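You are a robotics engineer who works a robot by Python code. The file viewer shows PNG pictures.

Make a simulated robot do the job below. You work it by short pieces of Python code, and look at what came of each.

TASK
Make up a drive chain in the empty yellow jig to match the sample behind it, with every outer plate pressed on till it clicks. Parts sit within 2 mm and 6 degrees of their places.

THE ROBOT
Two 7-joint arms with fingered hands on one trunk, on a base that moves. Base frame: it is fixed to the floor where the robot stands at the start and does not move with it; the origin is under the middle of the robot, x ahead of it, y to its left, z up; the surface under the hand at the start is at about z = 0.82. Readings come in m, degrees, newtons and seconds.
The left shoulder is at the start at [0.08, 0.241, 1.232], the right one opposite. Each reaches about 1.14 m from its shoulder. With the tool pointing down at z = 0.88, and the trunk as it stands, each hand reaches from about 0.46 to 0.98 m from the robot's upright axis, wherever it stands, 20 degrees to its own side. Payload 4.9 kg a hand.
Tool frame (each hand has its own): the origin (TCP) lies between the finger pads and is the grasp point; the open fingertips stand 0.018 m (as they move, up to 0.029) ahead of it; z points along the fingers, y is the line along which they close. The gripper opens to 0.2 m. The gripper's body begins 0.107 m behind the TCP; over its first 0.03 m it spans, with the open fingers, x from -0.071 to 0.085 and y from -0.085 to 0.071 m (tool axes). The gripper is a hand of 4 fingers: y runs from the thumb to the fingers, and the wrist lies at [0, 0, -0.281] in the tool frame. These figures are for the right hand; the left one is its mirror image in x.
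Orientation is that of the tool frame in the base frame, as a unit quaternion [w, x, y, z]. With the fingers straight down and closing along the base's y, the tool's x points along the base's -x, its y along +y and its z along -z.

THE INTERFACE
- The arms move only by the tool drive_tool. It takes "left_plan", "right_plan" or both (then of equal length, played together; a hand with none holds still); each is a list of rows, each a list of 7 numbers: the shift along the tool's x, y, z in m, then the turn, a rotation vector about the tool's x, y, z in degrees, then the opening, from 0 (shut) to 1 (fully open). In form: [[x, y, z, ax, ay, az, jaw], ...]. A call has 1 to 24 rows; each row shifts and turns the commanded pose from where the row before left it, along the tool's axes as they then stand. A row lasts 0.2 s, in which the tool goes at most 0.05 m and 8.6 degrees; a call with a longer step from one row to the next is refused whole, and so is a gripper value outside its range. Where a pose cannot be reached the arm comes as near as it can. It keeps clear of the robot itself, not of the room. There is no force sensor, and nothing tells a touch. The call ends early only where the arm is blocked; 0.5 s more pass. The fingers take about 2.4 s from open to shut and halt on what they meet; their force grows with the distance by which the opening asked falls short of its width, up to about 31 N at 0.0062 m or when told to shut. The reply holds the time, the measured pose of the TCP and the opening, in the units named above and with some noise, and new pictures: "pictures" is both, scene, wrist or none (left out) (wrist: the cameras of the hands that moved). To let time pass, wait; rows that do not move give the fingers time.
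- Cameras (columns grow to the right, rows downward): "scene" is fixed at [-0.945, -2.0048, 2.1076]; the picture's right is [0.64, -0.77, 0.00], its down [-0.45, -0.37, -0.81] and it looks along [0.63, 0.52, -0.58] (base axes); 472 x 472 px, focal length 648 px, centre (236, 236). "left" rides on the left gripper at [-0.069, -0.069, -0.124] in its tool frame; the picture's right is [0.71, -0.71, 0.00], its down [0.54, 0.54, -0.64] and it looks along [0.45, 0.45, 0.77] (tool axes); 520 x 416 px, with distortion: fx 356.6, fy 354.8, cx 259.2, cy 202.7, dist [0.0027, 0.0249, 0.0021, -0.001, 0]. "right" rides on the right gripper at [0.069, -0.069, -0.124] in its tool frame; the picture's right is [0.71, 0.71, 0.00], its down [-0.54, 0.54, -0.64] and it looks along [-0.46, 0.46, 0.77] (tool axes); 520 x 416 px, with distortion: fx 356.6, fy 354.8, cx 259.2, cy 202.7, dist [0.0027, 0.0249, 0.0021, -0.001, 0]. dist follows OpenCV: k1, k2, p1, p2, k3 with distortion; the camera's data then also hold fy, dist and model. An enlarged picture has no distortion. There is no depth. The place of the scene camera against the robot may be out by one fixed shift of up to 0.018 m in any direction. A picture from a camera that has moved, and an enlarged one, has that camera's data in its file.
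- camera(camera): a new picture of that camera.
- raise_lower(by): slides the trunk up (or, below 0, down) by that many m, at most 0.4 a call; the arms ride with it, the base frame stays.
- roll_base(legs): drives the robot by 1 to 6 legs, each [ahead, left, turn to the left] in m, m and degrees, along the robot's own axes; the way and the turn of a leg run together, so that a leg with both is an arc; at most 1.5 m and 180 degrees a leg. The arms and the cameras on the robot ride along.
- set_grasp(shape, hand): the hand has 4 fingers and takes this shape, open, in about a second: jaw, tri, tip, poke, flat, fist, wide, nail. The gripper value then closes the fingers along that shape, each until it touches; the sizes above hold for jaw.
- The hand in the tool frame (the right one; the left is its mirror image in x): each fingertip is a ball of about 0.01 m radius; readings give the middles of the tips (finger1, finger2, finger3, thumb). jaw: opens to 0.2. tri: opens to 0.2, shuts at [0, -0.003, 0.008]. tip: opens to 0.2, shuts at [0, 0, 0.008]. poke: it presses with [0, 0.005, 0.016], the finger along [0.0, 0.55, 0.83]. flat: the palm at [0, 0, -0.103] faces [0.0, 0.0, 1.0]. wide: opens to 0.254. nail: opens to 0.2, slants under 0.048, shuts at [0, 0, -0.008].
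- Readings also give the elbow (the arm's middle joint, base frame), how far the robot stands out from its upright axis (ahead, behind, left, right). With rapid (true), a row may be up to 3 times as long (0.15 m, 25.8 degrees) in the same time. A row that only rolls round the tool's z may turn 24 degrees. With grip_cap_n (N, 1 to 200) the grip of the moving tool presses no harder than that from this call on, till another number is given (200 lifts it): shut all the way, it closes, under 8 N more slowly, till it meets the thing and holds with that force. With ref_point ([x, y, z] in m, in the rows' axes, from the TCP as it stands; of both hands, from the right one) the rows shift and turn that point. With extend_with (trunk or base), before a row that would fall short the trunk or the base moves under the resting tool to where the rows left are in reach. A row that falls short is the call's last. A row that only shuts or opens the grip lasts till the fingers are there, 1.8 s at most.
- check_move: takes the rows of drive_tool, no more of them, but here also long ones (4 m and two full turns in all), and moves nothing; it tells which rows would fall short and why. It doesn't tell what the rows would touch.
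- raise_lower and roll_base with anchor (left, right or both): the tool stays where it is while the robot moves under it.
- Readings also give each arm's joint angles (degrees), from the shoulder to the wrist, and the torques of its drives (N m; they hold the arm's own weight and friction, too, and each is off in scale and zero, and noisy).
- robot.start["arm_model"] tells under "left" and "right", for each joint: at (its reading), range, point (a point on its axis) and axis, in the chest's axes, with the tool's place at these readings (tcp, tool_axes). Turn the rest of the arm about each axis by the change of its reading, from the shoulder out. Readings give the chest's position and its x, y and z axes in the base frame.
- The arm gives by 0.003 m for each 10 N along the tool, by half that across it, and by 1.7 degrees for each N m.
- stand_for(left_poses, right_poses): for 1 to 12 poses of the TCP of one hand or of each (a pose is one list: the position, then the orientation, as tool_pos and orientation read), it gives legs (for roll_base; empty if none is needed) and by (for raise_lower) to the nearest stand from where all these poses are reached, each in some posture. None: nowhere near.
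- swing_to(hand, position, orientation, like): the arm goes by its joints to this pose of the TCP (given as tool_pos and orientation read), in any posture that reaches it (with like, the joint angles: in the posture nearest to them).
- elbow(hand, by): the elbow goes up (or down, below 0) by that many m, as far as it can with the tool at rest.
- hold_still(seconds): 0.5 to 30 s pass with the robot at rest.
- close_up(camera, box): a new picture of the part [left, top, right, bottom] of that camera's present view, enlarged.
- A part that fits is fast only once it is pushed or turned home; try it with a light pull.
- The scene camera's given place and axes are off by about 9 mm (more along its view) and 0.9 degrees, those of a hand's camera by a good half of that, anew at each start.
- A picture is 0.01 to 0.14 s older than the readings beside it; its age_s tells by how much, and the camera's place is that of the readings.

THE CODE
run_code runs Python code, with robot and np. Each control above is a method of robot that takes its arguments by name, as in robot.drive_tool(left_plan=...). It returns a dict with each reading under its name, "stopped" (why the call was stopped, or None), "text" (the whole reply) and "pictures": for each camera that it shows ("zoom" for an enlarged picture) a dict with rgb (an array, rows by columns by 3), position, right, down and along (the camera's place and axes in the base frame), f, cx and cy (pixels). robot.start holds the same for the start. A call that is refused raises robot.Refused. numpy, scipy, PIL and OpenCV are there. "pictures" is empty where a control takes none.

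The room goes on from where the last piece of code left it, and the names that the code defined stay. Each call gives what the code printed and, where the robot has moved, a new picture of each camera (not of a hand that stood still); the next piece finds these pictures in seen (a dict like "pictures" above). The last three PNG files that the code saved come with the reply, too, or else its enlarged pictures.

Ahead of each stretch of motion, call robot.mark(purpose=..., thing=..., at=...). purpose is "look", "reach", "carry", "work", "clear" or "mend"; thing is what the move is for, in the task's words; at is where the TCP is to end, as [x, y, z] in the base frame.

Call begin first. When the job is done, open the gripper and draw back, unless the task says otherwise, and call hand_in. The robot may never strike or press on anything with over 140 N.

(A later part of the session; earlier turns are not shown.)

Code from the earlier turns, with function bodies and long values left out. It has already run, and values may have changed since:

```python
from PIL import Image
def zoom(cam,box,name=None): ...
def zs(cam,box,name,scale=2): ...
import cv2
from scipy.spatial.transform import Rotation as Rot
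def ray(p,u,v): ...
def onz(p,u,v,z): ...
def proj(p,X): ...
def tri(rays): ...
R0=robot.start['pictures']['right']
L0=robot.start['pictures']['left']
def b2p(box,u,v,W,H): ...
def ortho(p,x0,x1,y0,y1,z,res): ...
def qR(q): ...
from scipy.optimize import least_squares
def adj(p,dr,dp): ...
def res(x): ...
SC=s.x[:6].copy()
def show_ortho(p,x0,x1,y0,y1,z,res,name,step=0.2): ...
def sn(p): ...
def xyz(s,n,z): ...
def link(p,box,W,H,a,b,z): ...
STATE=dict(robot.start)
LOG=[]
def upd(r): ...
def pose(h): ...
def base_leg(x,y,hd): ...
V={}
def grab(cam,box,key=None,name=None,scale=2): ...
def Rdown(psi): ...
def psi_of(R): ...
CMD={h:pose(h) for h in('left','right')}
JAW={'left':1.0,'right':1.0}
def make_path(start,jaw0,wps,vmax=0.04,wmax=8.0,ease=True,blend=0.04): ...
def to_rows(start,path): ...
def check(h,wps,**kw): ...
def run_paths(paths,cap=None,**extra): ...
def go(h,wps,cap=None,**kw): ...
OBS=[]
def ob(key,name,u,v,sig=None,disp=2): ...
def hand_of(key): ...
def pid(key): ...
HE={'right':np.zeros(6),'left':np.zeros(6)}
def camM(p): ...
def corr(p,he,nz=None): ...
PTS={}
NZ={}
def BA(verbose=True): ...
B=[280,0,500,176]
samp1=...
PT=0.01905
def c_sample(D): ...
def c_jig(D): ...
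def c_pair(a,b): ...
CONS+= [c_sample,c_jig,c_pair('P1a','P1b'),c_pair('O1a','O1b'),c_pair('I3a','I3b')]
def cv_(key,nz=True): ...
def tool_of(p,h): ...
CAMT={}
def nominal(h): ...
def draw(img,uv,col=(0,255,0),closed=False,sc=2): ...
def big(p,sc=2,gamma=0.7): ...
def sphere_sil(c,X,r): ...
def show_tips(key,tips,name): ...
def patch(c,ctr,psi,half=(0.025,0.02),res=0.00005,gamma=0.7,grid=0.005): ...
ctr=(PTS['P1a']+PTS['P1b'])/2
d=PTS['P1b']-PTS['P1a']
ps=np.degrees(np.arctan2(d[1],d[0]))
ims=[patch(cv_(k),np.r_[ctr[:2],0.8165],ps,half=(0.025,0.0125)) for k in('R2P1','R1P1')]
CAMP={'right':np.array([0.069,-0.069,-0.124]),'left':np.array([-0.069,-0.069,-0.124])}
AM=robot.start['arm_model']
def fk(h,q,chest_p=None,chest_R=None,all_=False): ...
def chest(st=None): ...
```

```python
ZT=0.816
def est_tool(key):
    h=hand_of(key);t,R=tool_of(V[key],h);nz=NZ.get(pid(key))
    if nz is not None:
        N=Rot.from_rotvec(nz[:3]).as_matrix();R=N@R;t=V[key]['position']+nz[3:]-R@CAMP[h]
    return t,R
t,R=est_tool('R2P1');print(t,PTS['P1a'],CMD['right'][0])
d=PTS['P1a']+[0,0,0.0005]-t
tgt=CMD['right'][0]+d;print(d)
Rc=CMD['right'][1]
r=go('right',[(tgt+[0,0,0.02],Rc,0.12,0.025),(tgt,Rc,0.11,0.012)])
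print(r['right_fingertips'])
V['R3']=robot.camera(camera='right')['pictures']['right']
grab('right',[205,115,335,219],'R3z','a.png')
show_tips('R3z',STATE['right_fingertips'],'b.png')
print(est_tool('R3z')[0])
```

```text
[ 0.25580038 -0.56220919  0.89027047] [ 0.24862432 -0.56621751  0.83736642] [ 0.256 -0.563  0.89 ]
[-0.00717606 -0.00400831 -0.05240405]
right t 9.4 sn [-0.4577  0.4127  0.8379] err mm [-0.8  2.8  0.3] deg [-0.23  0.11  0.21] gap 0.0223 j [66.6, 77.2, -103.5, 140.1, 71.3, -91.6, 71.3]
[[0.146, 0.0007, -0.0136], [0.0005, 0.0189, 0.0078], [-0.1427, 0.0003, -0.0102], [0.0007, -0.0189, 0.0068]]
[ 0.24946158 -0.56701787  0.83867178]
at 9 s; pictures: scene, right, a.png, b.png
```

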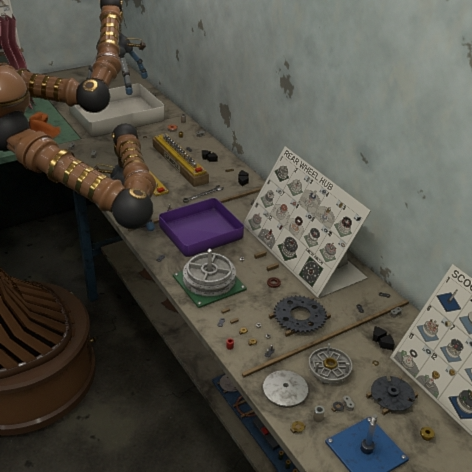

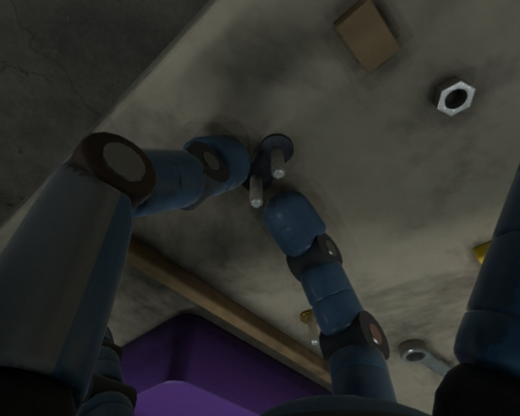

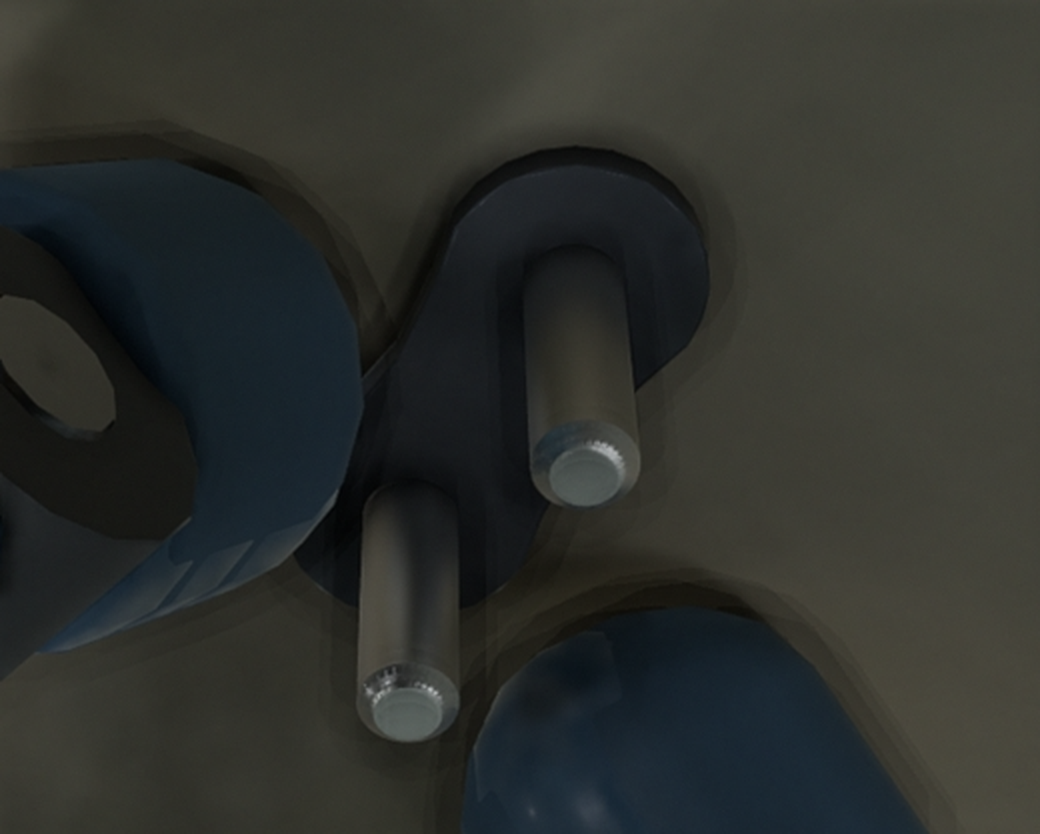

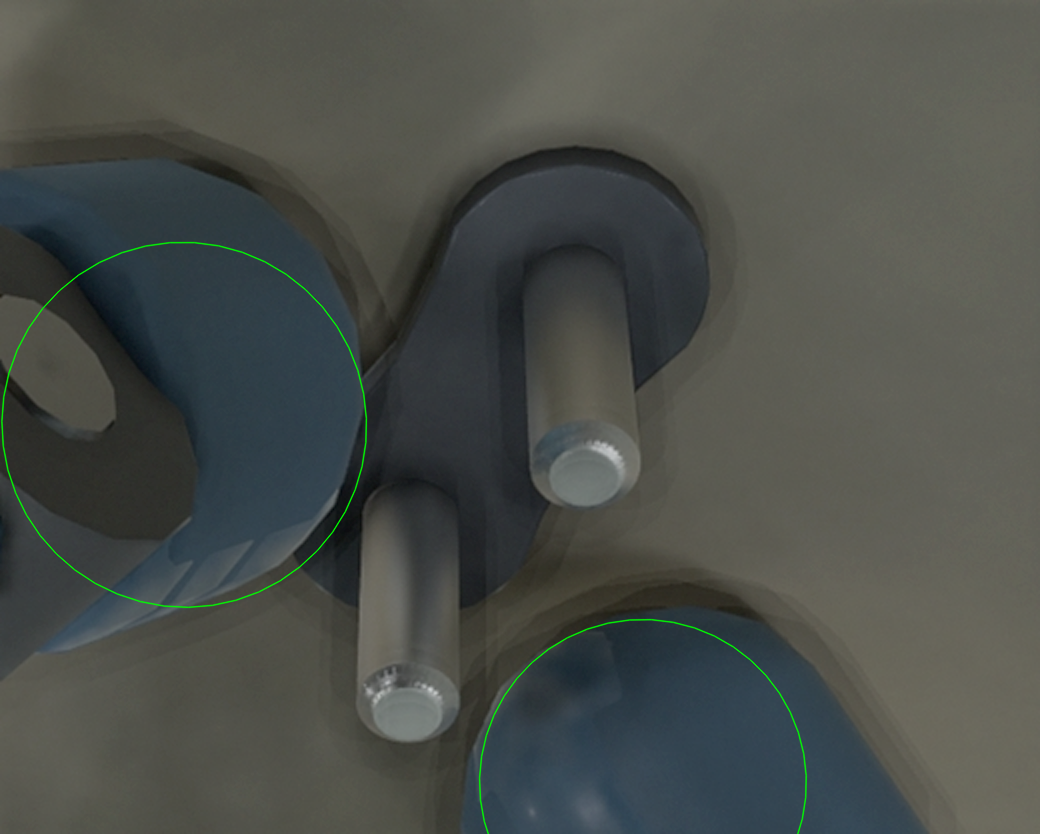

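```python
from scipy.ndimage import map_coordinates, gaussian_filter
HP=PT/2
DIM=dict(R=0.0080,W=0.00635,t=0.0020,H=0.0215,r=0.00297,rt=0.0018,ch=0.0012,
         iR=0.009,iW=0.0072,iH=0.0135,it=0.002,ih=0.0032,oh=0.0031)
def outline(R,W,n=22):
    """points and outward normals of the figure-eight"""
    P=[];N=[]
    for sg in(1,-1):
        for a in np.linspace(-82,82,n):
            a=np.radians(a);P.append([sg*(HP+R*0.995*np.cos(a)),R*0.995*np.sin(a)]);N.append([sg*np.cos(a),np.sin(a)])
        for x in np.r_[np.linspace(-0.9,-0.1,6),np.linspace(0.1,0.9,6)]:
            y=W+(R-W)*abs(x)**1.3;dy=(R-W)*1.3*abs(x)**0.3*np.sign(x)/HP
            P.append([x*HP,sg*y]);nn=np.array([-dy,sg]);N.append(nn/np.linalg.norm(nn))
    return np.array(P),np.array(N)
def circ(cx,cy,r,z,n=24):
    a=np.linspace(0,2*np.pi,n,endpoint=False)
    return np.c_[cx+r*np.cos(a),cy+r*np.sin(a),np.full(n,z)],np.c_[-np.sin(a),np.cos(a),np.zeros(n)],np.c_[np.cos(a),np.sin(a)]
def hidden_by_pin(P,cam,px,r,z0,z1):
    d=cam-P;q=P[:,:2]-[px,0];A=(d[:,:2]**2).sum(1);tt=-(q*d[:,:2]).sum(1)/A
    tt=np.clip(tt,np.maximum((z0-P[:,2])/d[:,2],0),np.maximum((z1-P[:,2])/d[:,2],0))
    return (np.linalg.norm(q+tt[:,None]*d[:,:2],axis=1)<r)&(P[:,2]<z1)
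def plate_edges(cam,R,W,z0,z1,both=False):
    P,N=outline(R,W);T=np.c_[-N[:,1],N[:,0],np.zeros(len(N))]
    v=cam[:2]-P;facing=(N*v).sum(1)/np.linalg.norm(v,axis=1)
    return np.c_[P,np.where(facing>0,z0,z1)],T,facing
def pin_edges(cam,px,D,z0,top=None,sides=True,py=0):
    H=top or D['H'];Ps=[];Ts=[]
    P,T,_=circ(px,py,D['rt'],H,16);Ps.append(P);Ts.append(T)
    v=cam[:2]-[px,py];v=v/np.linalg.norm(v);w=np.array([-v[1],v[0]])
    if sides:
        for sg in(1,-1):
            zz=np.linspace(z0+0.0005,H-D['ch']-0.0003,10);Ps.append(np.c_[np.tile([px,py]+sg*D['r']*w,(10,1)),zz]);Ts.append(np.tile([0,0,1.],(10,1)))
    a=np.arctan2(v[1],v[0])+np.radians(np.linspace(-80,80,9))
    Ps.append(np.c_[px+D['r']*np.cos(a),py+D['r']*np.sin(a),np.full(9,H-D['ch'])]);Ts.append(np.c_[-np.sin(a),np.cos(a),np.zeros(9)])
    return np.vstack(Ps),np.vstack(Ts)
def m_pin(cam,D):
    P,T,f=plate_edges(cam,D['R'],D['W'],0,D['t']);ok=np.abs(f)>0.0
    for px in(-HP,HP): ok&=~hidden_by_pin(P,cam,px,D['r']+0.0004,D['t'],D['H'])
    Ps=[P];Ts=[T];Ok=[ok]
    for px in(-HP,HP):
        p,t=pin_edges(cam,px,D,D['t']);Ps.append(p);Ts.append(t);Ok.append(~hidden_by_pin(p,cam,-px,D['r']+0.0004,D['t'],D['H']))
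        v=cam[:2]-[px,0];a=np.arctan2(v[1],v[0])+np.radians(np.linspace(-70,70,8))
        p=np.c_[px+D['r']*np.cos(a),D['r']*np.sin(a),np.full(8,D['t'])];Ps.append(p);Ts.append(np.c_[-np.sin(a),np.cos(a),np.zeros(8)]);Ok.append(~hidden_by_pin(p,cam,-px,D['r']+0.0004,D['t'],D['H']))
    return np.vstack(Ps),np.vstack(Ts),np.concatenate(Ok)
def Rz(a): return Rot.from_euler('z',a,degrees=True).as_matrix()
def finger_mask(c,key,X):
    """True where the line of sight passes through a fingertip or its last link"""
    p=V[key];h=hand_of(key)
    if 'state' not in p: return np.zeros(len(X),bool)
    t,R=tool_of(p,h);t=t+(c['position']-corr(p,HE[h])['position']);m=np.zeros(len(X),bool)
    for tip in np.array(p['state'][h+'_fingertips']):
        out=np.r_[tip[:2]/max(np.linalg.norm(tip[:2]),1e-6),0]
        for off,r in((np.zeros(3),0.0106),(out*0.002+[0,0,-0.002],0.0128),(out*0.004+[0,0,-0.012],0.0135),(out*0.008+[0,0,-0.025],0.014)):
            C=t+R@(tip+off);d=X-c['position'];L=np.linalg.norm(d,axis=1);d=d/L[:,None];s=(C-c['position'])@d.T
            m|=(np.linalg.norm(c['position']+s[:,None]*d-C,axis=1)<r)&(s<L+0.004)
    return m
def prep(p):
    if 'lab' not in p:
        im=(p['rgb'].astype(np.float32)/255)**0.6
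        p['lab']=np.stack([gaussian_filter(im[...,i],0.8) for i in range(3)],-1)
    return p['lab']
def find_edges(lab,uv,nrm,rng):
    k=np.arange(-rng-1,rng+1.01,0.5);U=uv[:,None,:]+k[None,:,None]*nrm[:,None,:];tn=np.c_[-nrm[:,1],nrm[:,0]]
    prof=0
    for o in(-1.5,0,1.5):
        W=U+o*tn[:,None,:]
        prof=prof+np.stack([map_coordinates(lab[...,i],[W[...,1]-0.5,W[...,0]-0.5],order=1,mode='nearest') for i in range(3)],-1)/3
    g=np.linalg.norm(prof[:,2:]-prof[:,:-2],axis=-1);kk=k[1:-1]
    pk=(g[:,1:-1]>=g[:,:-2])&(g[:,1:-1]>=g[:,2:]);sc=np.sqrt(g[:,1:-1])*pk*np.exp(-0.5*(kk[1:-1]/(0.7*rng))**2)
    i=sc.argmax(1)+1;r=np.arange(len(i));a,b,cc=g[r,i-1],g[r,i],g[r,i+1]
    off=kk[i]+0.25*(a-cc)/np.minimum(a-2*b+cc,-1e-9)
    inside=(uv[:,0]>3)&(uv[:,1]>3)&(uv[:,0]<lab.shape[1]-3)&(uv[:,1]<lab.shape[0]-3)
    return off,np.clip(b/0.02,0,1)*(b>0.004)*inside*(sc.max(1)>0)
def fit(keys,model,p0,R0_,sig=(0.003,0.003,0.003,0,0,6),free_dims=(),name=None,rngs=(1.0,0.6,0.4,0.25,0.2),coarse=0,nz=True,D=None,verbose=True,maskf=True):
    """edge fit of a part pose; sig: prior sigmas for x,y,z (m) and rx,ry,rz (deg), 0 = fixed; rngs in mm"""
    if isinstance(keys,str): keys=[keys]
    D=dict(D or DIM);sig=np.array(sig,float)*[1,1,1,np.pi/180,np.pi/180,np.pi/180];fr=np.nonzero(sig)[0]
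    cs=[cv_(k,nz) if k[0]!='S' else adj(V[k],SC[:3],SC[3:6]) for k in keys];labs=[prep(V[k]) for k in keys];p0=np.array(p0,float)
    x=np.r_[np.zeros(len(fr)),[D[d] for d in free_dims]];xs=np.r_[[1e-3 if i<3 else 0.02 for i in fr],[1e-3]*len(free_dims)]
    def un(x):
        z=np.zeros(6);z[fr]=x[:len(fr)];d=dict(D);d.update(zip(free_dims,x[len(fr):]))
        return p0+z[:3],Rot.from_rotvec(z[3:]).as_matrix()@R0_,d
    def geo(x,c,camp=None):
        p,R,d=un(x);camp=R.T@(c['position']-p) if camp is None else camp
        P,T,ok=model(camp,d);return P@R.T+p,T@R.T,ok,camp
    if coarse:   # grid search in the table plane on the first view
        c=cs[0];lab=labs[0];sm=np.stack([gaussian_filter(lab[...,i],max(1,0.00025*c['f']/np.linalg.norm(c['position']-p0))) for i in range(3)],-1)
        gy,gx=np.gradient(sm,axis=(0,1));best=(-1,)
        for da in ([-8,-4,0,4,8] if 5 in fr else [0]):
            x1=x.copy()
            if 5 in fr: x1[list(fr).index(5)]=np.radians(da)
            X,T,ok,_=geo(x1,c);X=X[ok];T=T[ok];uv=proj(c,X);tv=proj(c,X+T*1e-4)-uv;tv/=np.linalg.norm(tv,axis=1)[:,None]+1e-12
            J=[(proj(c,X+e*1e-3)-uv)/1e-3 for e in np.eye(3)[:2]];g=np.arange(-coarse,coarse+1e-9,0.0004);A,B=[q.ravel() for q in np.meshgrid(g,g)]
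            U=uv[None]+A[:,None,None]*J[0]+B[:,None,None]*J[1];iu=np.clip(U[...,0].astype(int),0,lab.shape[1]-1);iv=np.clip(U[...,1].astype(int),0,lab.shape[0]-1)
            sc=np.sqrt(np.linalg.norm(gx[iv,iu]*-tv[None,:,1,None]+gy[iv,iu]*tv[None,:,0,None],axis=-1)).mean(1);i=sc.argmax()
            if sc[i]>best[0]: best=(sc[i],A[i],B[i],da)
        p0=p0+[best[1],best[2],0];R0_=Rz(best[3])@R0_
    for rg in rngs:
        data=[]
        for k,c,lab in zip(keys,cs,labs):
            X,T,ok,camp=geo(x,c)
            if maskf and k[0]!='S': ok=ok&~finger_mask(c,k,X)
            ppm=c['f']/np.linalg.norm(c['position']-p0)/1000
            uv=proj(c,X);tv=proj(c,X+T*1e-4)-uv;tv/=np.linalg.norm(tv,axis=1)[:,None]+1e-12;n=np.c_[-tv[:,1],tv[:,0]]
            off,w=find_edges(lab,uv,n,max(rg*ppm,1.5));w=w*ok
            data.append((c,camp,uv+off[:,None]*n,n,w,max(0.05*ppm,0.4)))
        def f(x):
            r=[((proj(c,geo(x,c,camp)[0])-q)*n).sum(1)*w/sg for c,camp,q,n,w,sg in data]
            return np.concatenate(r+[x[:len(fr)]/sig[fr]*2])
        s=least_squares(f,x,x_scale=xs,loss='cauchy',f_scale=max(1.0,rg*4));x=s.x
    p,R,d=un(x);w=np.concatenate([q[4] for q in data]);e=s.fun[:len(w)][w>0]/w[w>0]
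    sd=np.sqrt(np.diag(np.linalg.pinv(s.jac.T@s.jac)))*2
    if verbose: print('fit',keys,'sn',np.round(sn(p),4),'psi %.2f'%psi_of(R),'tilt',np.round(np.degrees(np.arcsin(R[2,:2])),1),'inl %d/%d'%((abs(e)<2).sum(),len(e)),'sd',np.round(sd[:len(fr)]*[1e3 if i<3 else 57.3 for i in fr],2),{k:round(d[k]*1e3,2) for k in free_dims})
    if name:
        ims=[]
        for k,(c,camp,q,n,w,sg) in zip(keys,data):
            im=big(V[k]);uv=proj(c,geo(x,c,camp)[0]);e=np.abs(((uv-q)*n).sum(1))/sg
            for (u,v),ww,ee in zip(uv,w,e):
                if ww>0: cv2.circle(im,(int((u*2-.5)*16),int((v*2-.5)*16)),24,(0,255,0) if ee<2 else (255,0,0),-1,cv2.LINE_AA,4)
            ims.append(im)
        Image.fromarray(ims[-1]).save(name)
    return (p,R,d) if free_dims else (p,R)
ob('R3z','P1a',408,715);ob('R3z','P1b',585,477);ob('R3','nut',455.3,98.3,0.5,1);ob('R3','ring',411.5,352.5,0.8,1)
s=BA()
ctr=(PTS['P1a']+PTS['P1b'])/2
p,R,d=fit(['R1P1','R2P1','R3z'],m_pin,ctr-[0,0,0.0215],Rz(90.2),free_dims=('R','W','t','H','r','rt','ch'),name='a.png')
DIM.update(d)
for k in['R1P1','R2P1','R3z']: pk,Rk=fit(k,m_pin,p,R,sig=(.003,.003,.003,3,3,3))
def in_tool(key,p,R):
    t,Q=est_tool(key);return Q.T@(p-t),Q.T@R
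pt,Rt=in_tool('R3z',*fit('R3z',m_pin,p,R));print(np.round((pt+Rt@[-HP,0,DIM['H']])*1e3,2))
```

```text
right rot deg [ 0.46  0.07 -0.12] +- [0.2  0.18 0.22] t mm [ 0.4 -3.8 -3.2] +- [1.  2.9 3.4]
left rot deg [ 0.  0. -0.] +- [0.69 0.69 0.69] t mm [ 0. -0.  0.] +- [4. 4. 4.]
R0 rms 0.46 [] nz [-0.02 -0.04  0.05] [ 0.1  0.2 -0. ]
R1 rms 0.7 [] nz [ 0.01  0.06 -0.07] [-0.1 -0.3  0.1]
R1P1 rms 0.41 [] nz [ 0.01  0.06 -0.07] [-0.1 -0.3  0.1]
R1jig rms 0.6 [] nz [ 0.01  0.06 -0.07] [-0.1 -0.3  0.1]
R1sample rms 0.37 [] nz [ 0.01  0.06 -0.07] [-0.1 -0.3  0.1]
R2 rms 0.52 [] nz [-0.08 -0.01 -0.03] [ 0.6 -0.7  0.5]
R2P1 rms 0.23 [] nz [-0.08 -0.01 -0.03] [ 0.6 -0.7  0.5]
R2jig rms 0.59 [] nz [-0.08 -0.01 -0.03] [ 0.6 -0.7  0.5]
R3 rms 1.14 [] nz [ 0.06 -0.01  0.05] [-0.5  0.9 -0.6]
R3z rms 0.33 [] nz [ 0.06 -0.01  0.05] [-0.5  0.9 -0.6]
fit ['R1P1', 'R2P1', 'R3z'] sn [-0.4511  0.4111  0.8165] psi 90.15 tilt [0. 0.] inl 366/447 sd [0.01 0.02 0.12 0.07] {'R': np.float64(7.95), 'W': np.float64(6.4), 't': np.float64(2.6), 'H': np.float64(21.31), 'r': np.float64(2.96), 'rt': np.float64(2.06), 'ch': np.float64(0.86)}
fit ['R1P1'] sn [-0.451   0.4112  0.8165] psi 90.11 tilt [ 0.1 -0.1] inl 139/160 sd [0.03 0.28 0.58 0.15 0.13 0.09] {}
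fit ['R2P1'] sn [-0.4513  0.4112  0.8163] psi 90.11 tilt [-0. -0.] inl 149/160 sd [0.05 0.1  0.22 0.11 0.1  0.09] {}
fit ['R3z'] sn [-0.4512  0.4113  0.8159] psi 90.10 tilt [0.3 0.2] inl 112/129 sd [0.1  0.14 0.26 0.15 0.13 0.12] {}
fit ['R3z'] sn [-0.4511  0.4112  0.8163] psi 90.19 tilt [0. 0.] inl 105/130 sd [0.09 0.13 0.25 0.12] {}
[-1.13 -0.11  0.34]
at 9 s; pictures: a.png
```

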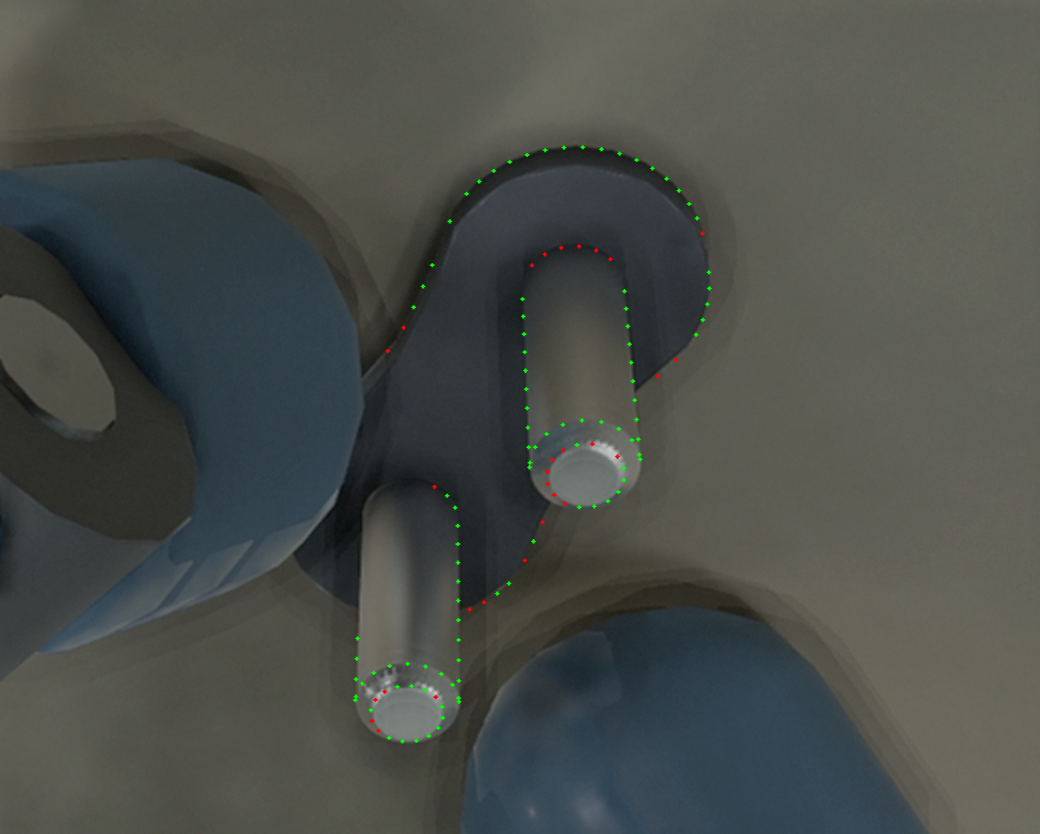

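```python
def grip(h,j,cap=None,pre=None):
    path=(pre or [])+[]
    last=path[-1] if path else (CMD[h][0],CMD[h][1],JAW[h])
    path.append((last[0],last[1],j))
    r=run_paths({h:path},cap=cap);print('tips',r[h+'_fingertips'],'tq',r[h+'_joint torques']);return r
p,R=CMD['right']
r=grip('right',0.0,cap=12,pre=[(p+R@[-0.0013,0,0],R,0.09)])
def look(h,key,X,size=0.07,name=None):
    """enlarged picture of the hand camera about the world point X"""
    c=robot.camera(camera=h)['pictures'][h];c['state']=dict(STATE);V[key+'_n']=c
    cc=corr(c,HE[h]);u,v=proj(cc,X)[0];w=max(87,size*cc['f']/((X-cc['position'])@cc['along']));hh=w*0.8
    w=min(w,520);hh=min(hh,416)
    l=float(np.clip(u-w/2,0,520-w));t=float(np.clip(v-hh/2,0,416-hh))
    return grab(h,[int(l),int(t),int(l+w),int(t+hh)],key,name)
look('right','R4',pk+[0,0,0.01],0.06)
p4,R4=fit('R4',m_pin,pk,Rk,sig=(.003,.003,.003,5,5,6),coarse=0.003,name='a.png')
pt,Rt=in_tool('R4',p4,R4);print(np.round((pt+Rt@[-HP,0,DIM['H']])*1e3,2))
show_tips('R4',STATE['right_fingertips'],'b.png')
```

```text
right t 10.3 sn [-0.46    0.4131  0.8385] err mm [-0.9  1.8  0.9] deg [-0.23  0.11  0.21] gap 0.021 j [66.8, 77.2, -103.6, 140.1, 71.2, -91.5, 71.0]
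tips [[0.1384, 0.0003, -0.0073], [0.0004, 0.0128, 0.0039], [-0.1393, 0.0, -0.0074], [0.0001, -0.0146, 0.0067]] tq [-0.96, 25.33, 10.72, 7.53, 0.24, -0.01, -0.06]
fit ['R4'] sn [-0.4523  0.4098  0.817 ] psi 89.98 tilt [0.1 0.3] inl 104/116 sd [0.1  0.14 0.28 0.15 0.13 0.14] {}
[ 0.92 -0.52  0.12]
at 11 s; pictures: scene, a.png, b.png
```

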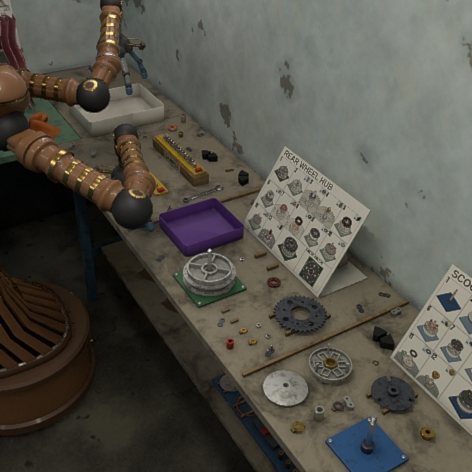

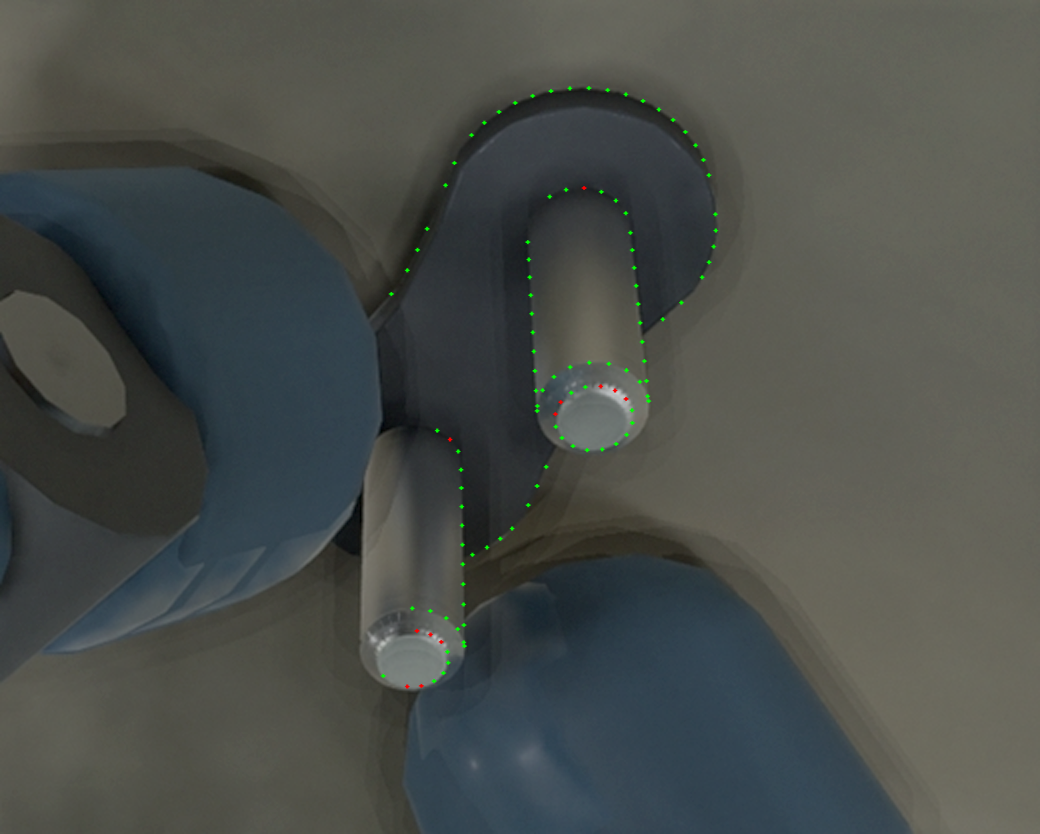

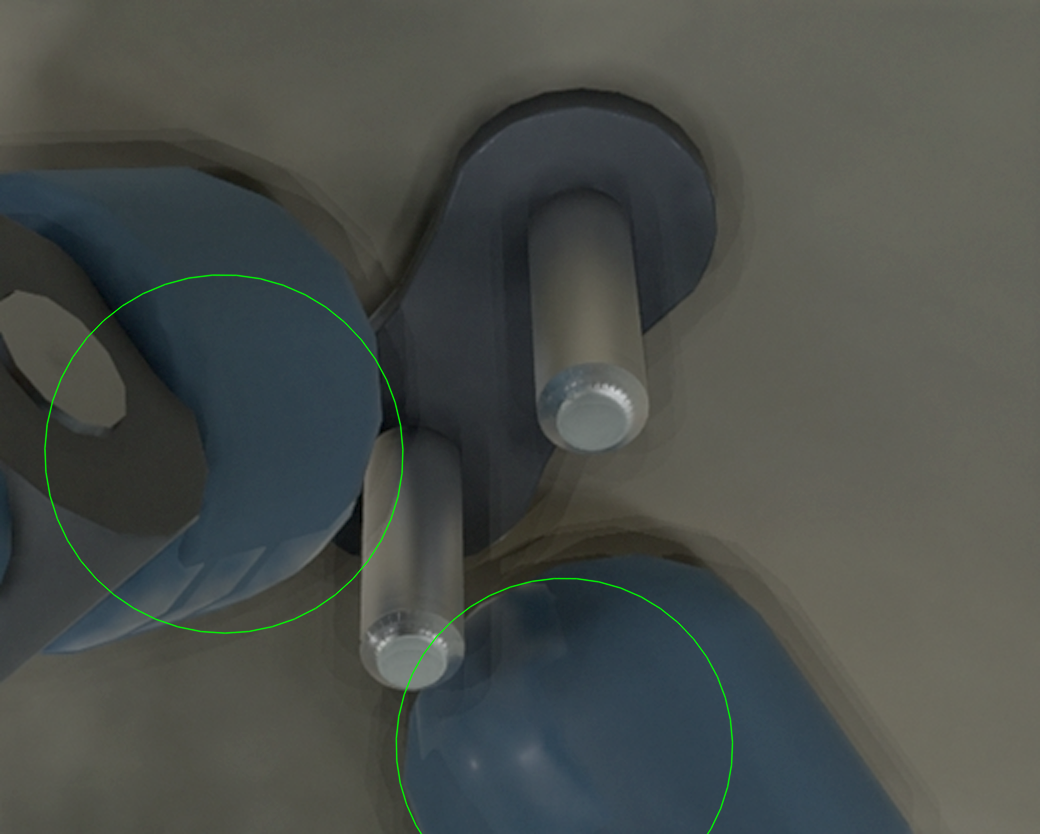

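```python
r=upd(robot.hold_still(seconds=0.5));print(r['text'])
look('right','R4b',pk+[0,0,0.01],0.06)
show_tips('R4b',STATE['right_fingertips'],'b.png')
a=big(V['R3']);b=big(V['R4b_n'])
Image.fromarray(np.vstack([a[200:620,100:900],b[200:620,100:900]])).save('a.png')
```

```text
time: 11.2
left_tool_pos: [0.5576, -0.1685, 1.0957]
left_orientation: [-0.001, 0.159, 0.987, 0.001]
left_finger_gap: 0.1999
left_shape: jaw
left_fingertips: [[-0.11, 0.0, 0.0079], [0.0001, 0.1109, 0.0081], [0.1106, 0.0004, 0.0084], [0.0005, -0.1104, 0.0083]]
left_joint angles: [-49.6, 83.6, 65.2, 113.2, -93.8, -115.2, 27.0]
left_joint torques: [-0.71, 27.6, -12.93, 1.28, 0.11, 0.05, -0.06]
left_elbow: [0.2582, -0.3961, 1.2013]
right_tool_pos: [0.2476, -0.5665, 0.8386]
right_orientation: [0.001, 0.792, 0.61, -0.002]
right_finger_gap: 0.0159
right_shape: tip
right_fingertips: [[0.1364, 0.0006, -0.0054], [0.0004, 0.0087, 0.0038], [-0.1356, -0.0005, -0.0049], [0.0003, -0.0123, 0.0053]]
right_joint angles: [66.8, 77.2, -103.6, 140.1, 71.2, -91.5, 71.0]
right_joint torques: [-0.08, 25.66, 10.08, 7.26, 0.24, 0.07, -0.05]
right_elbow: [-0.0164, -0.8824, 1.124]
trunk travel left (down, up): [-0.25, 0.59]
robot x, y, heading: [-0.0953, -0.2009, -18.4]
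stands out: [0.729, 0.3, 0.357, 0.703]
chest position: [-0.0898, -0.2041, 1.2343]
chest axes: [[0.9492, -0.3147, -0.004], [0.3147, 0.9492, 0.002], [0.0032, -0.0032, 1.0]]
at 11 s; pictures: scene, right, b.png, a.png
```

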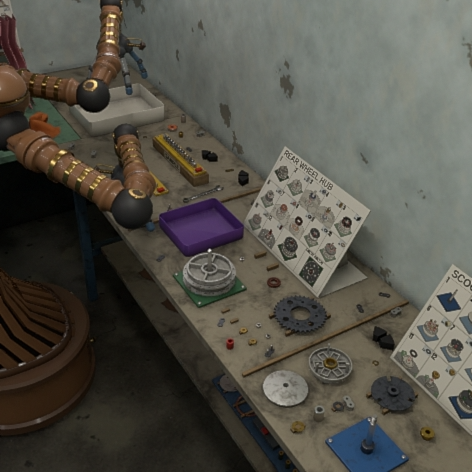

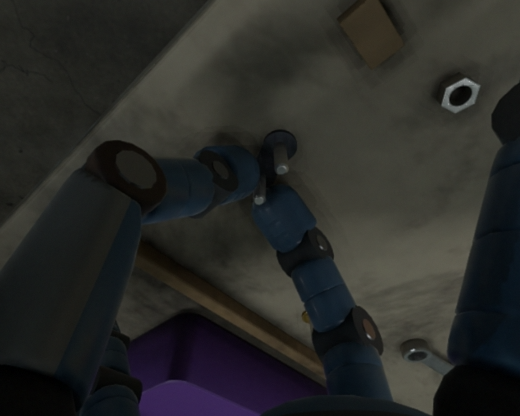

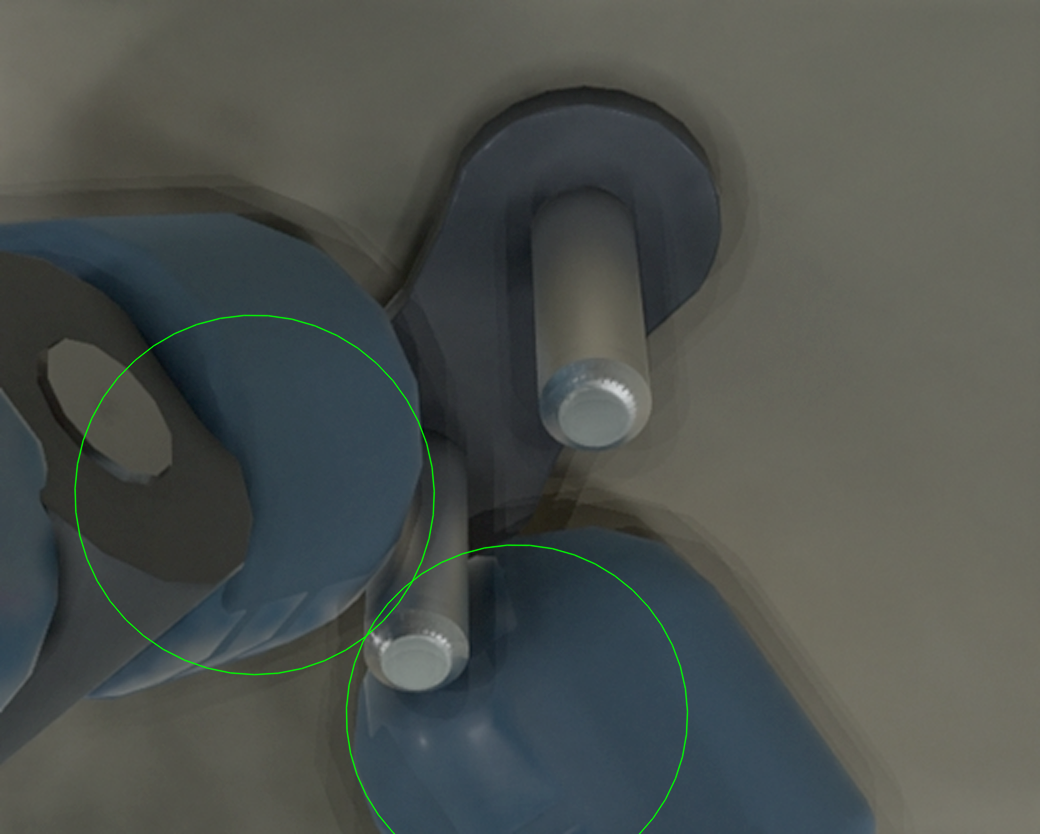

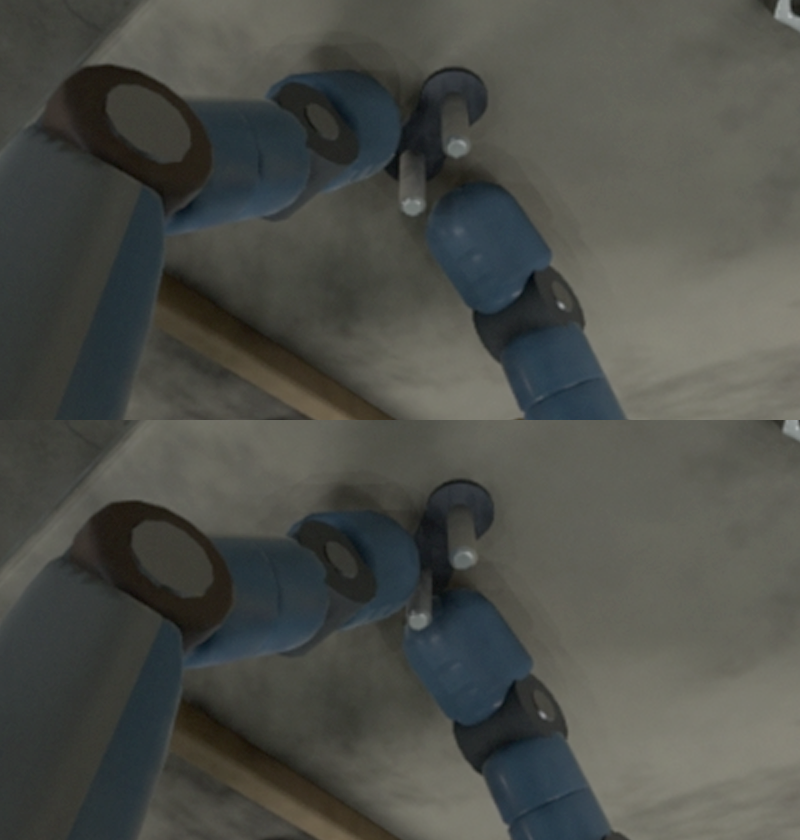

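```python
r=upd(robot.hold_still(seconds=1.0));print(r['time'],r['right_finger_gap'],r['right_fingertips'],r['right_tool_pos'])
look('right','R4c',pk+[0,0,0.01],0.06)
p4,R4=fit('R4c',m_pin,pk,Rk,sig=(.003,.003,.003,5,5,6),coarse=0.003,name='a.png')
pt,Rt=in_tool('R4c',p4,R4);print(np.round((pt+Rt@[-HP,0,DIM['H']])*1e3,2))
show_tips('R4c',STATE['right_fingertips'],'b.png')
```

```text
12.2 0.0138 [[0.1298, 0.0, 0.0001], [0.0, 0.0101, 0.0034], [-0.1276, -0.0003, -0.0001], [-0.0002, -0.013, 0.0055]] [0.2476, -0.5665, 0.8386]
fit ['R4c'] sn [-0.453   0.4124  0.8131] psi 89.98 tilt [-0.1  0. ] inl 57/81 sd [0.15 0.21 0.43 0.2  0.2  0.24] {}
[0.17 1.81 4.13]
at 12 s; pictures: scene, a.png, b.png
```

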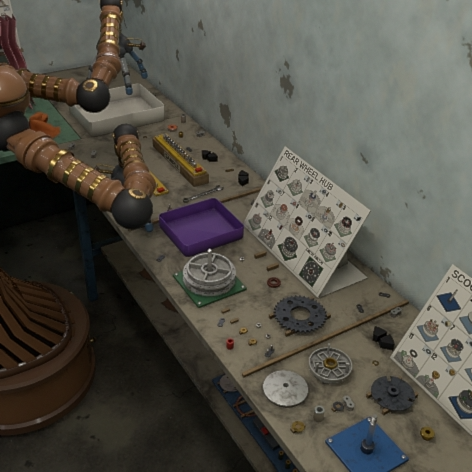

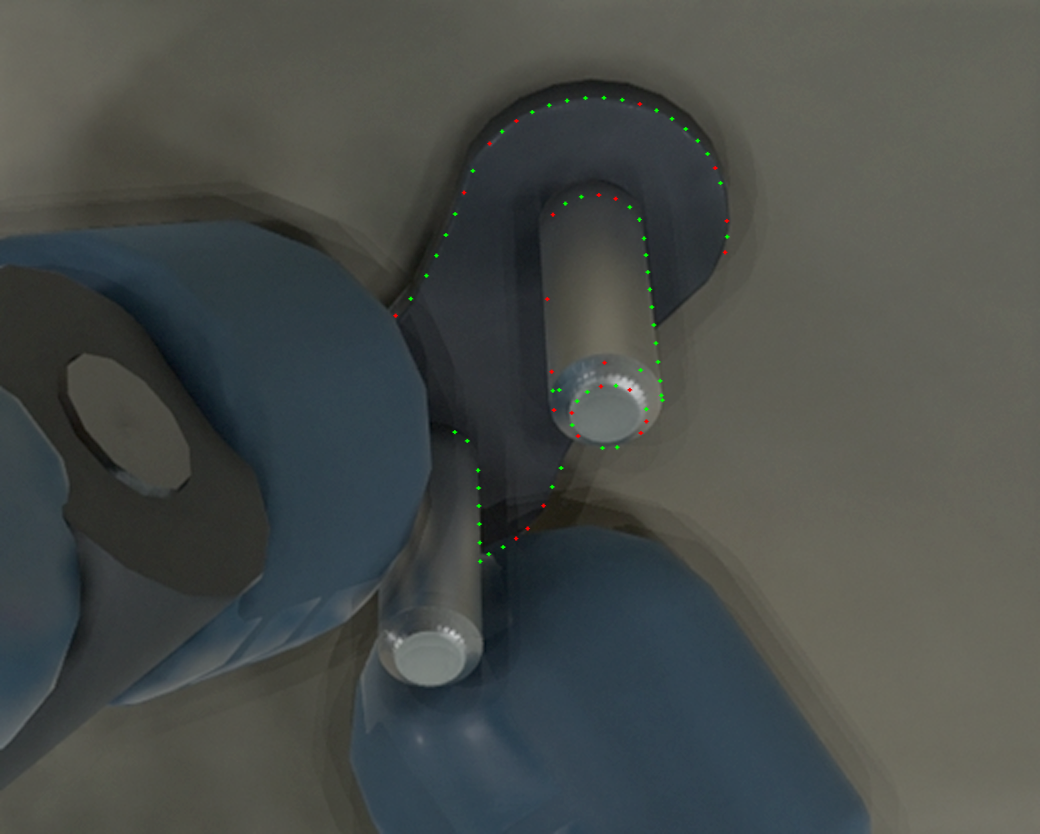

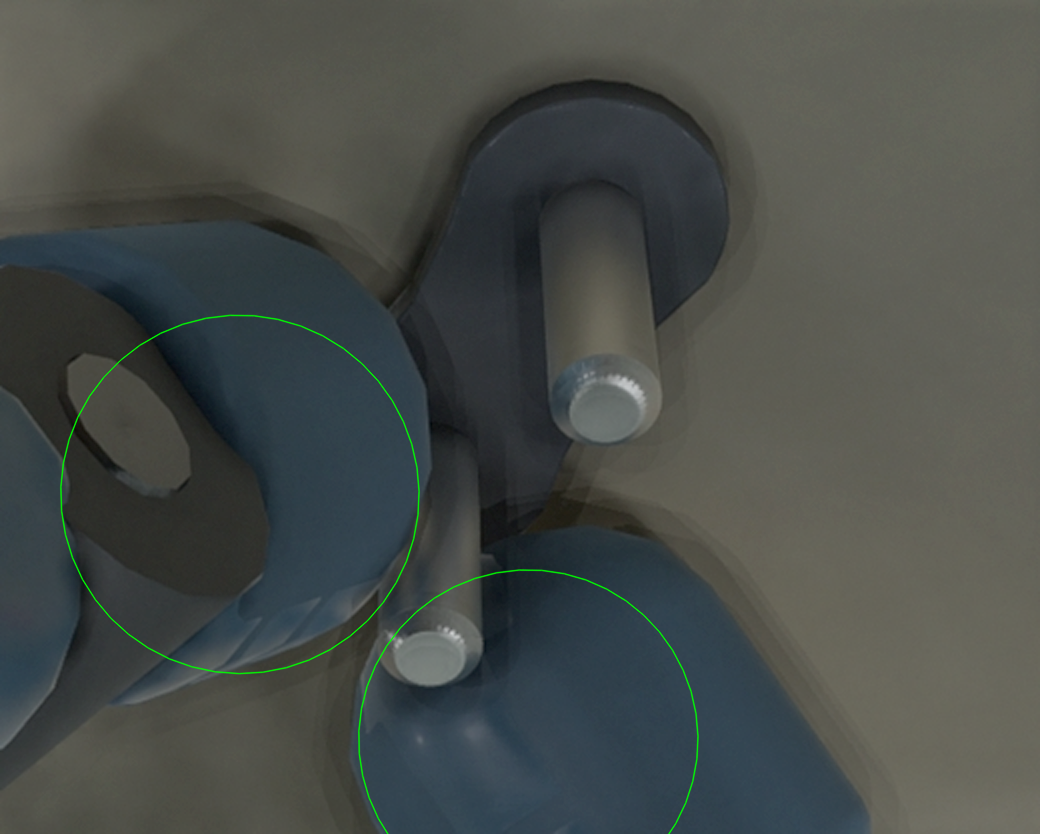

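```python
_m_pin=m_pin
def m_pin(cam,D):
    P,T,ok=_m_pin(cam,D)
    Q,U,f=plate_edges(cam,D['R'],D['W'],D['t']-0.0003,0);k=f>0.5
    for px in(-HP,HP): k&=~hidden_by_pin(Q,cam,px,D['r']+0.0004,D['t'],D['H'])
    return np.vstack([P,Q]),np.vstack([T,U]),np.r_[ok,k]
def score(key,model,p,R,D=None,nz=True):
    c=cv_(key,nz) if key[0]!='S' else adj(V[key],SC[:3],SC[3:6]);P,T,ok=model(R.T@(c['position']-p),D or DIM);X=P@R.T+p;T=T@R.T
    if key[0]!='S': ok=ok&~finger_mask(c,key,X)
    ppm=c['f']/np.linalg.norm(c['position']-p)/1000
    uv=proj(c,X);tv=proj(c,X+T*1e-4)-uv;tv/=np.linalg.norm(tv,axis=1)[:,None]+1e-12
    off,w=find_edges(prep(V[key]),uv,np.c_[-tv[:,1],tv[:,0]],max(0.2*ppm,1.5))
    return float((w*ok*np.exp(-0.5*(off/max(0.07*ppm,0.6))**2)).sum()/max(ok.sum(),1))
def mfit(key,model,p,R,sig=(.003,.003,.003,5,5,6),lat=0.0012,n=8,rot=2.0,name=None,seed=0,**kw):
    rng=np.random.default_rng(seed);best=None
    for i in range(n):
        dp=rng.normal(size=3)*lat*[1,1,min(1,sig[2]/0.003)]*(i>1);dr=rng.normal(size=3)*np.radians(rot)*(np.array(sig[3:])>0)*(i>1)
        q=fit(key,model,p+dp,Rot.from_rotvec(dr).as_matrix()@R,sig=sig,verbose=False,coarse=kw.get('coarse',0.002) if i!=0 else 0)
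        sc=score(key,model,*q)
        if best is None or sc>best[0]: best=(sc,q)
    print('score %.2f'%best[0],end=' ')
    return fit(key,model,*best[1],sig=sig,rngs=(0.3,0.2,0.2),name=name)
p4,R4=mfit('R4c',m_pin,pk,Rk);pt,Rt=in_tool('R4c',p4,R4);print(np.round((pt+Rt@[-HP,0,DIM['H']])*1e3,2))
robot.mark(purpose='carry',thing='dark pin link',at=list(xyz(-0.338,0.561,0.845)))
p,R=CMD['right']
r=go('right',[(p+[0,0,0.04],R,0.0,0.015)]);print(r['right_fingertips'])
t,Q=pose('right');look('right','R5',t+Q@pt+[0,0,0.01],0.06)
t,Q=est_tool('R5')
p5,R5=mfit('R5',m_pin,t+Q@pt,Q@Rt,name='a.png');pt,Rt=in_tool('R5',p5,R5);print(np.round((pt+Rt@[-HP,0,DIM['H']])*1e3,2))
```

```text
score 0.77 fit ['R4c'] sn [-0.4511  0.4097  0.8171] psi 91.31 tilt [0.1 0.3] inl 117/129 sd [0.11 0.14 0.33 0.19 0.14 0.14] {}
[ 2.24 -0.4   0.11]
right t 13.7 sn [-0.4597  0.4134  0.8788] err mm [-0.5  2.   1.2] deg [-0.23  0.11  0.21] gap 0.0001 j [66.2, 79.7, -97.9, 141.5, 77.1, -93.4, 72.2]
[[0.1429, -0.0006, -0.0111], [-0.0002, 0.0061, 0.0081], [-0.1403, -0.0005, -0.0084], [-0.0009, -0.0076, 0.0081]]
score 0.10 fit ['R5'] sn [-0.4493  0.4091  0.8589] psi 107.52 tilt [ 4.3 -2.7] inl 19/29 sd [0.63 0.94 2.49 1.73 1.2  3.04] {}
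[1.72 0.56 0.11]
at 14 s; pictures: scene, right, a.png
```

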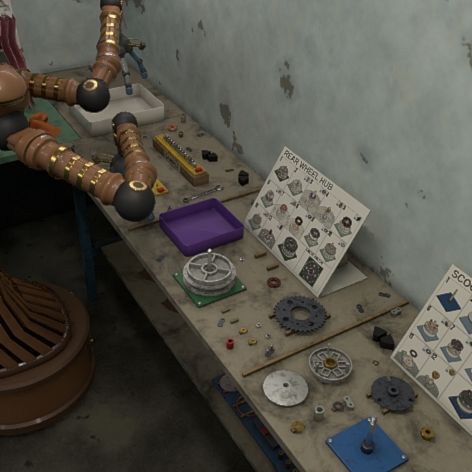

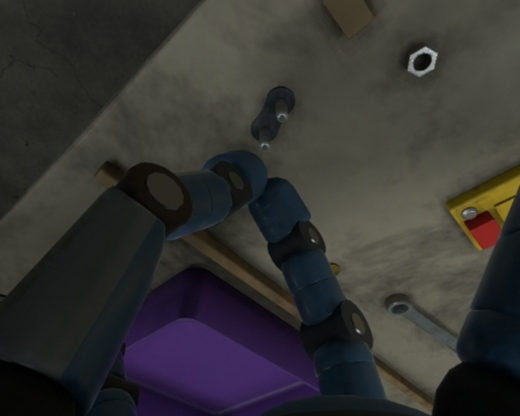

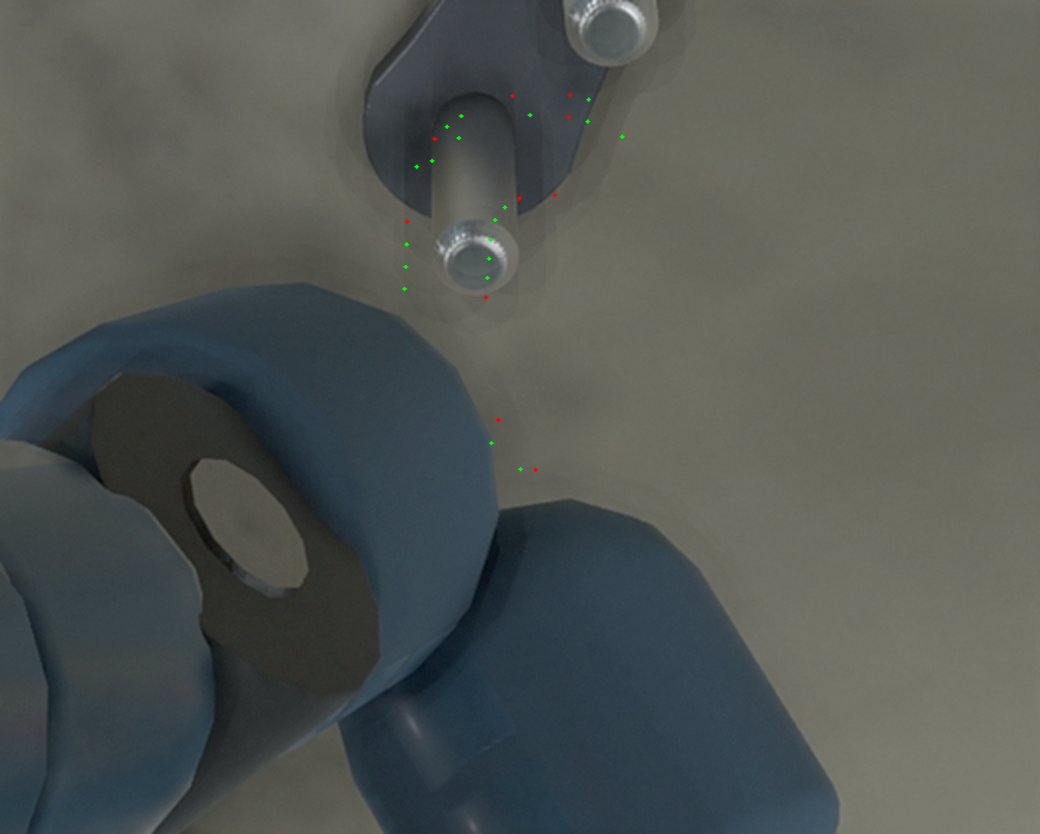

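```python
def common(p,box=(190,110,340,260),sc=3.3):
    W=int((box[2]-box[0])*sc);H=int((box[3]-box[1])*sc)
    u,v=np.meshgrid((np.arange(W)+.5)/sc+box[0],(np.arange(H)+.5)/sc+box[1])
    x=(u-259.2)/356.6;y=(v-202.7)/354.8
    im=cv2.remap(p['rgb'],(x*p['f']+p['cx']-.5).astype(np.float32),(y*p.get('fy',p['f'])+p['cy']-.5).astype(np.float32),cv2.INTER_LINEAR)
    im=np.ascontiguousarray((255*(im/255.)**0.6).astype(np.uint8))
    for g in range(0,W,50): cv2.line(im,(g,0),(g,6),(255,255,0));cv2.line(im,(0,g),(6,g),(255,255,0))
    return im
ims=[common(V[k]) for k in['R2f','R3z','R4','R4b','R4c','R5']]
Image.fromarray(np.vstack([np.hstack(ims[:3]),np.hstack(ims[3:])])).save('a.png')
for l in LOG[3:]: print(l['time'],l['right_finger_gap'],l['right_tool_pos'],l['right_joint torques'],l['chest position'])
look('right','R5b',pk+[0,0,0.01],0.06)
p5,R5=mfit('R5b',m_pin,pk+[0,0.003,0],Rk,sig=(.003,.003,.003,0,0,6),coarse=0.006,name='b.png')
```

```text
7.9 0.0297 [0.2534, -0.5618, 0.892] [-0.77, 26.1, 10.48, 5.34, 0.23, -0.17, -0.09] [-0.0903, -0.2049, 1.2296]
9.4 0.0223 [0.248, -0.5642, 0.8379] [-0.58, 24.85, 9.77, 8.0, 0.63, -0.13, -0.13] [-0.0899, -0.204, 1.2344]
10.3 0.021 [0.2476, -0.5665, 0.8385] [-0.96, 25.33, 10.72, 7.53, 0.24, -0.01, -0.06] [-0.0898, -0.2041, 1.2343]
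11.2 0.0159 [0.2476, -0.5665, 0.8386] [-0.08, 25.66, 10.08, 7.26, 0.24, 0.07, -0.05] [-0.0898, -0.2041, 1.2343]
12.2 0.0138 [0.2476, -0.5665, 0.8386] [-0.5, 25.8, 10.63, 7.91, 0.28, -0.12, -0.05] [-0.0898, -0.2041, 1.2344]
13.7 0.0001 [0.248, -0.5663, 0.8788] [0.02, 25.56, 10.64, 6.64, 0.55, -0.08, -0.12] [-0.0908, -0.2048, 1.2339]
score 0.71 fit ['R5b'] sn [-0.446   0.4095  0.8172] psi 93.72 tilt [0.3 0.2] inl 149/176 sd [0.07 0.1  0.24 0.11] {}
at 14 s; pictures: a.png, b.png
```

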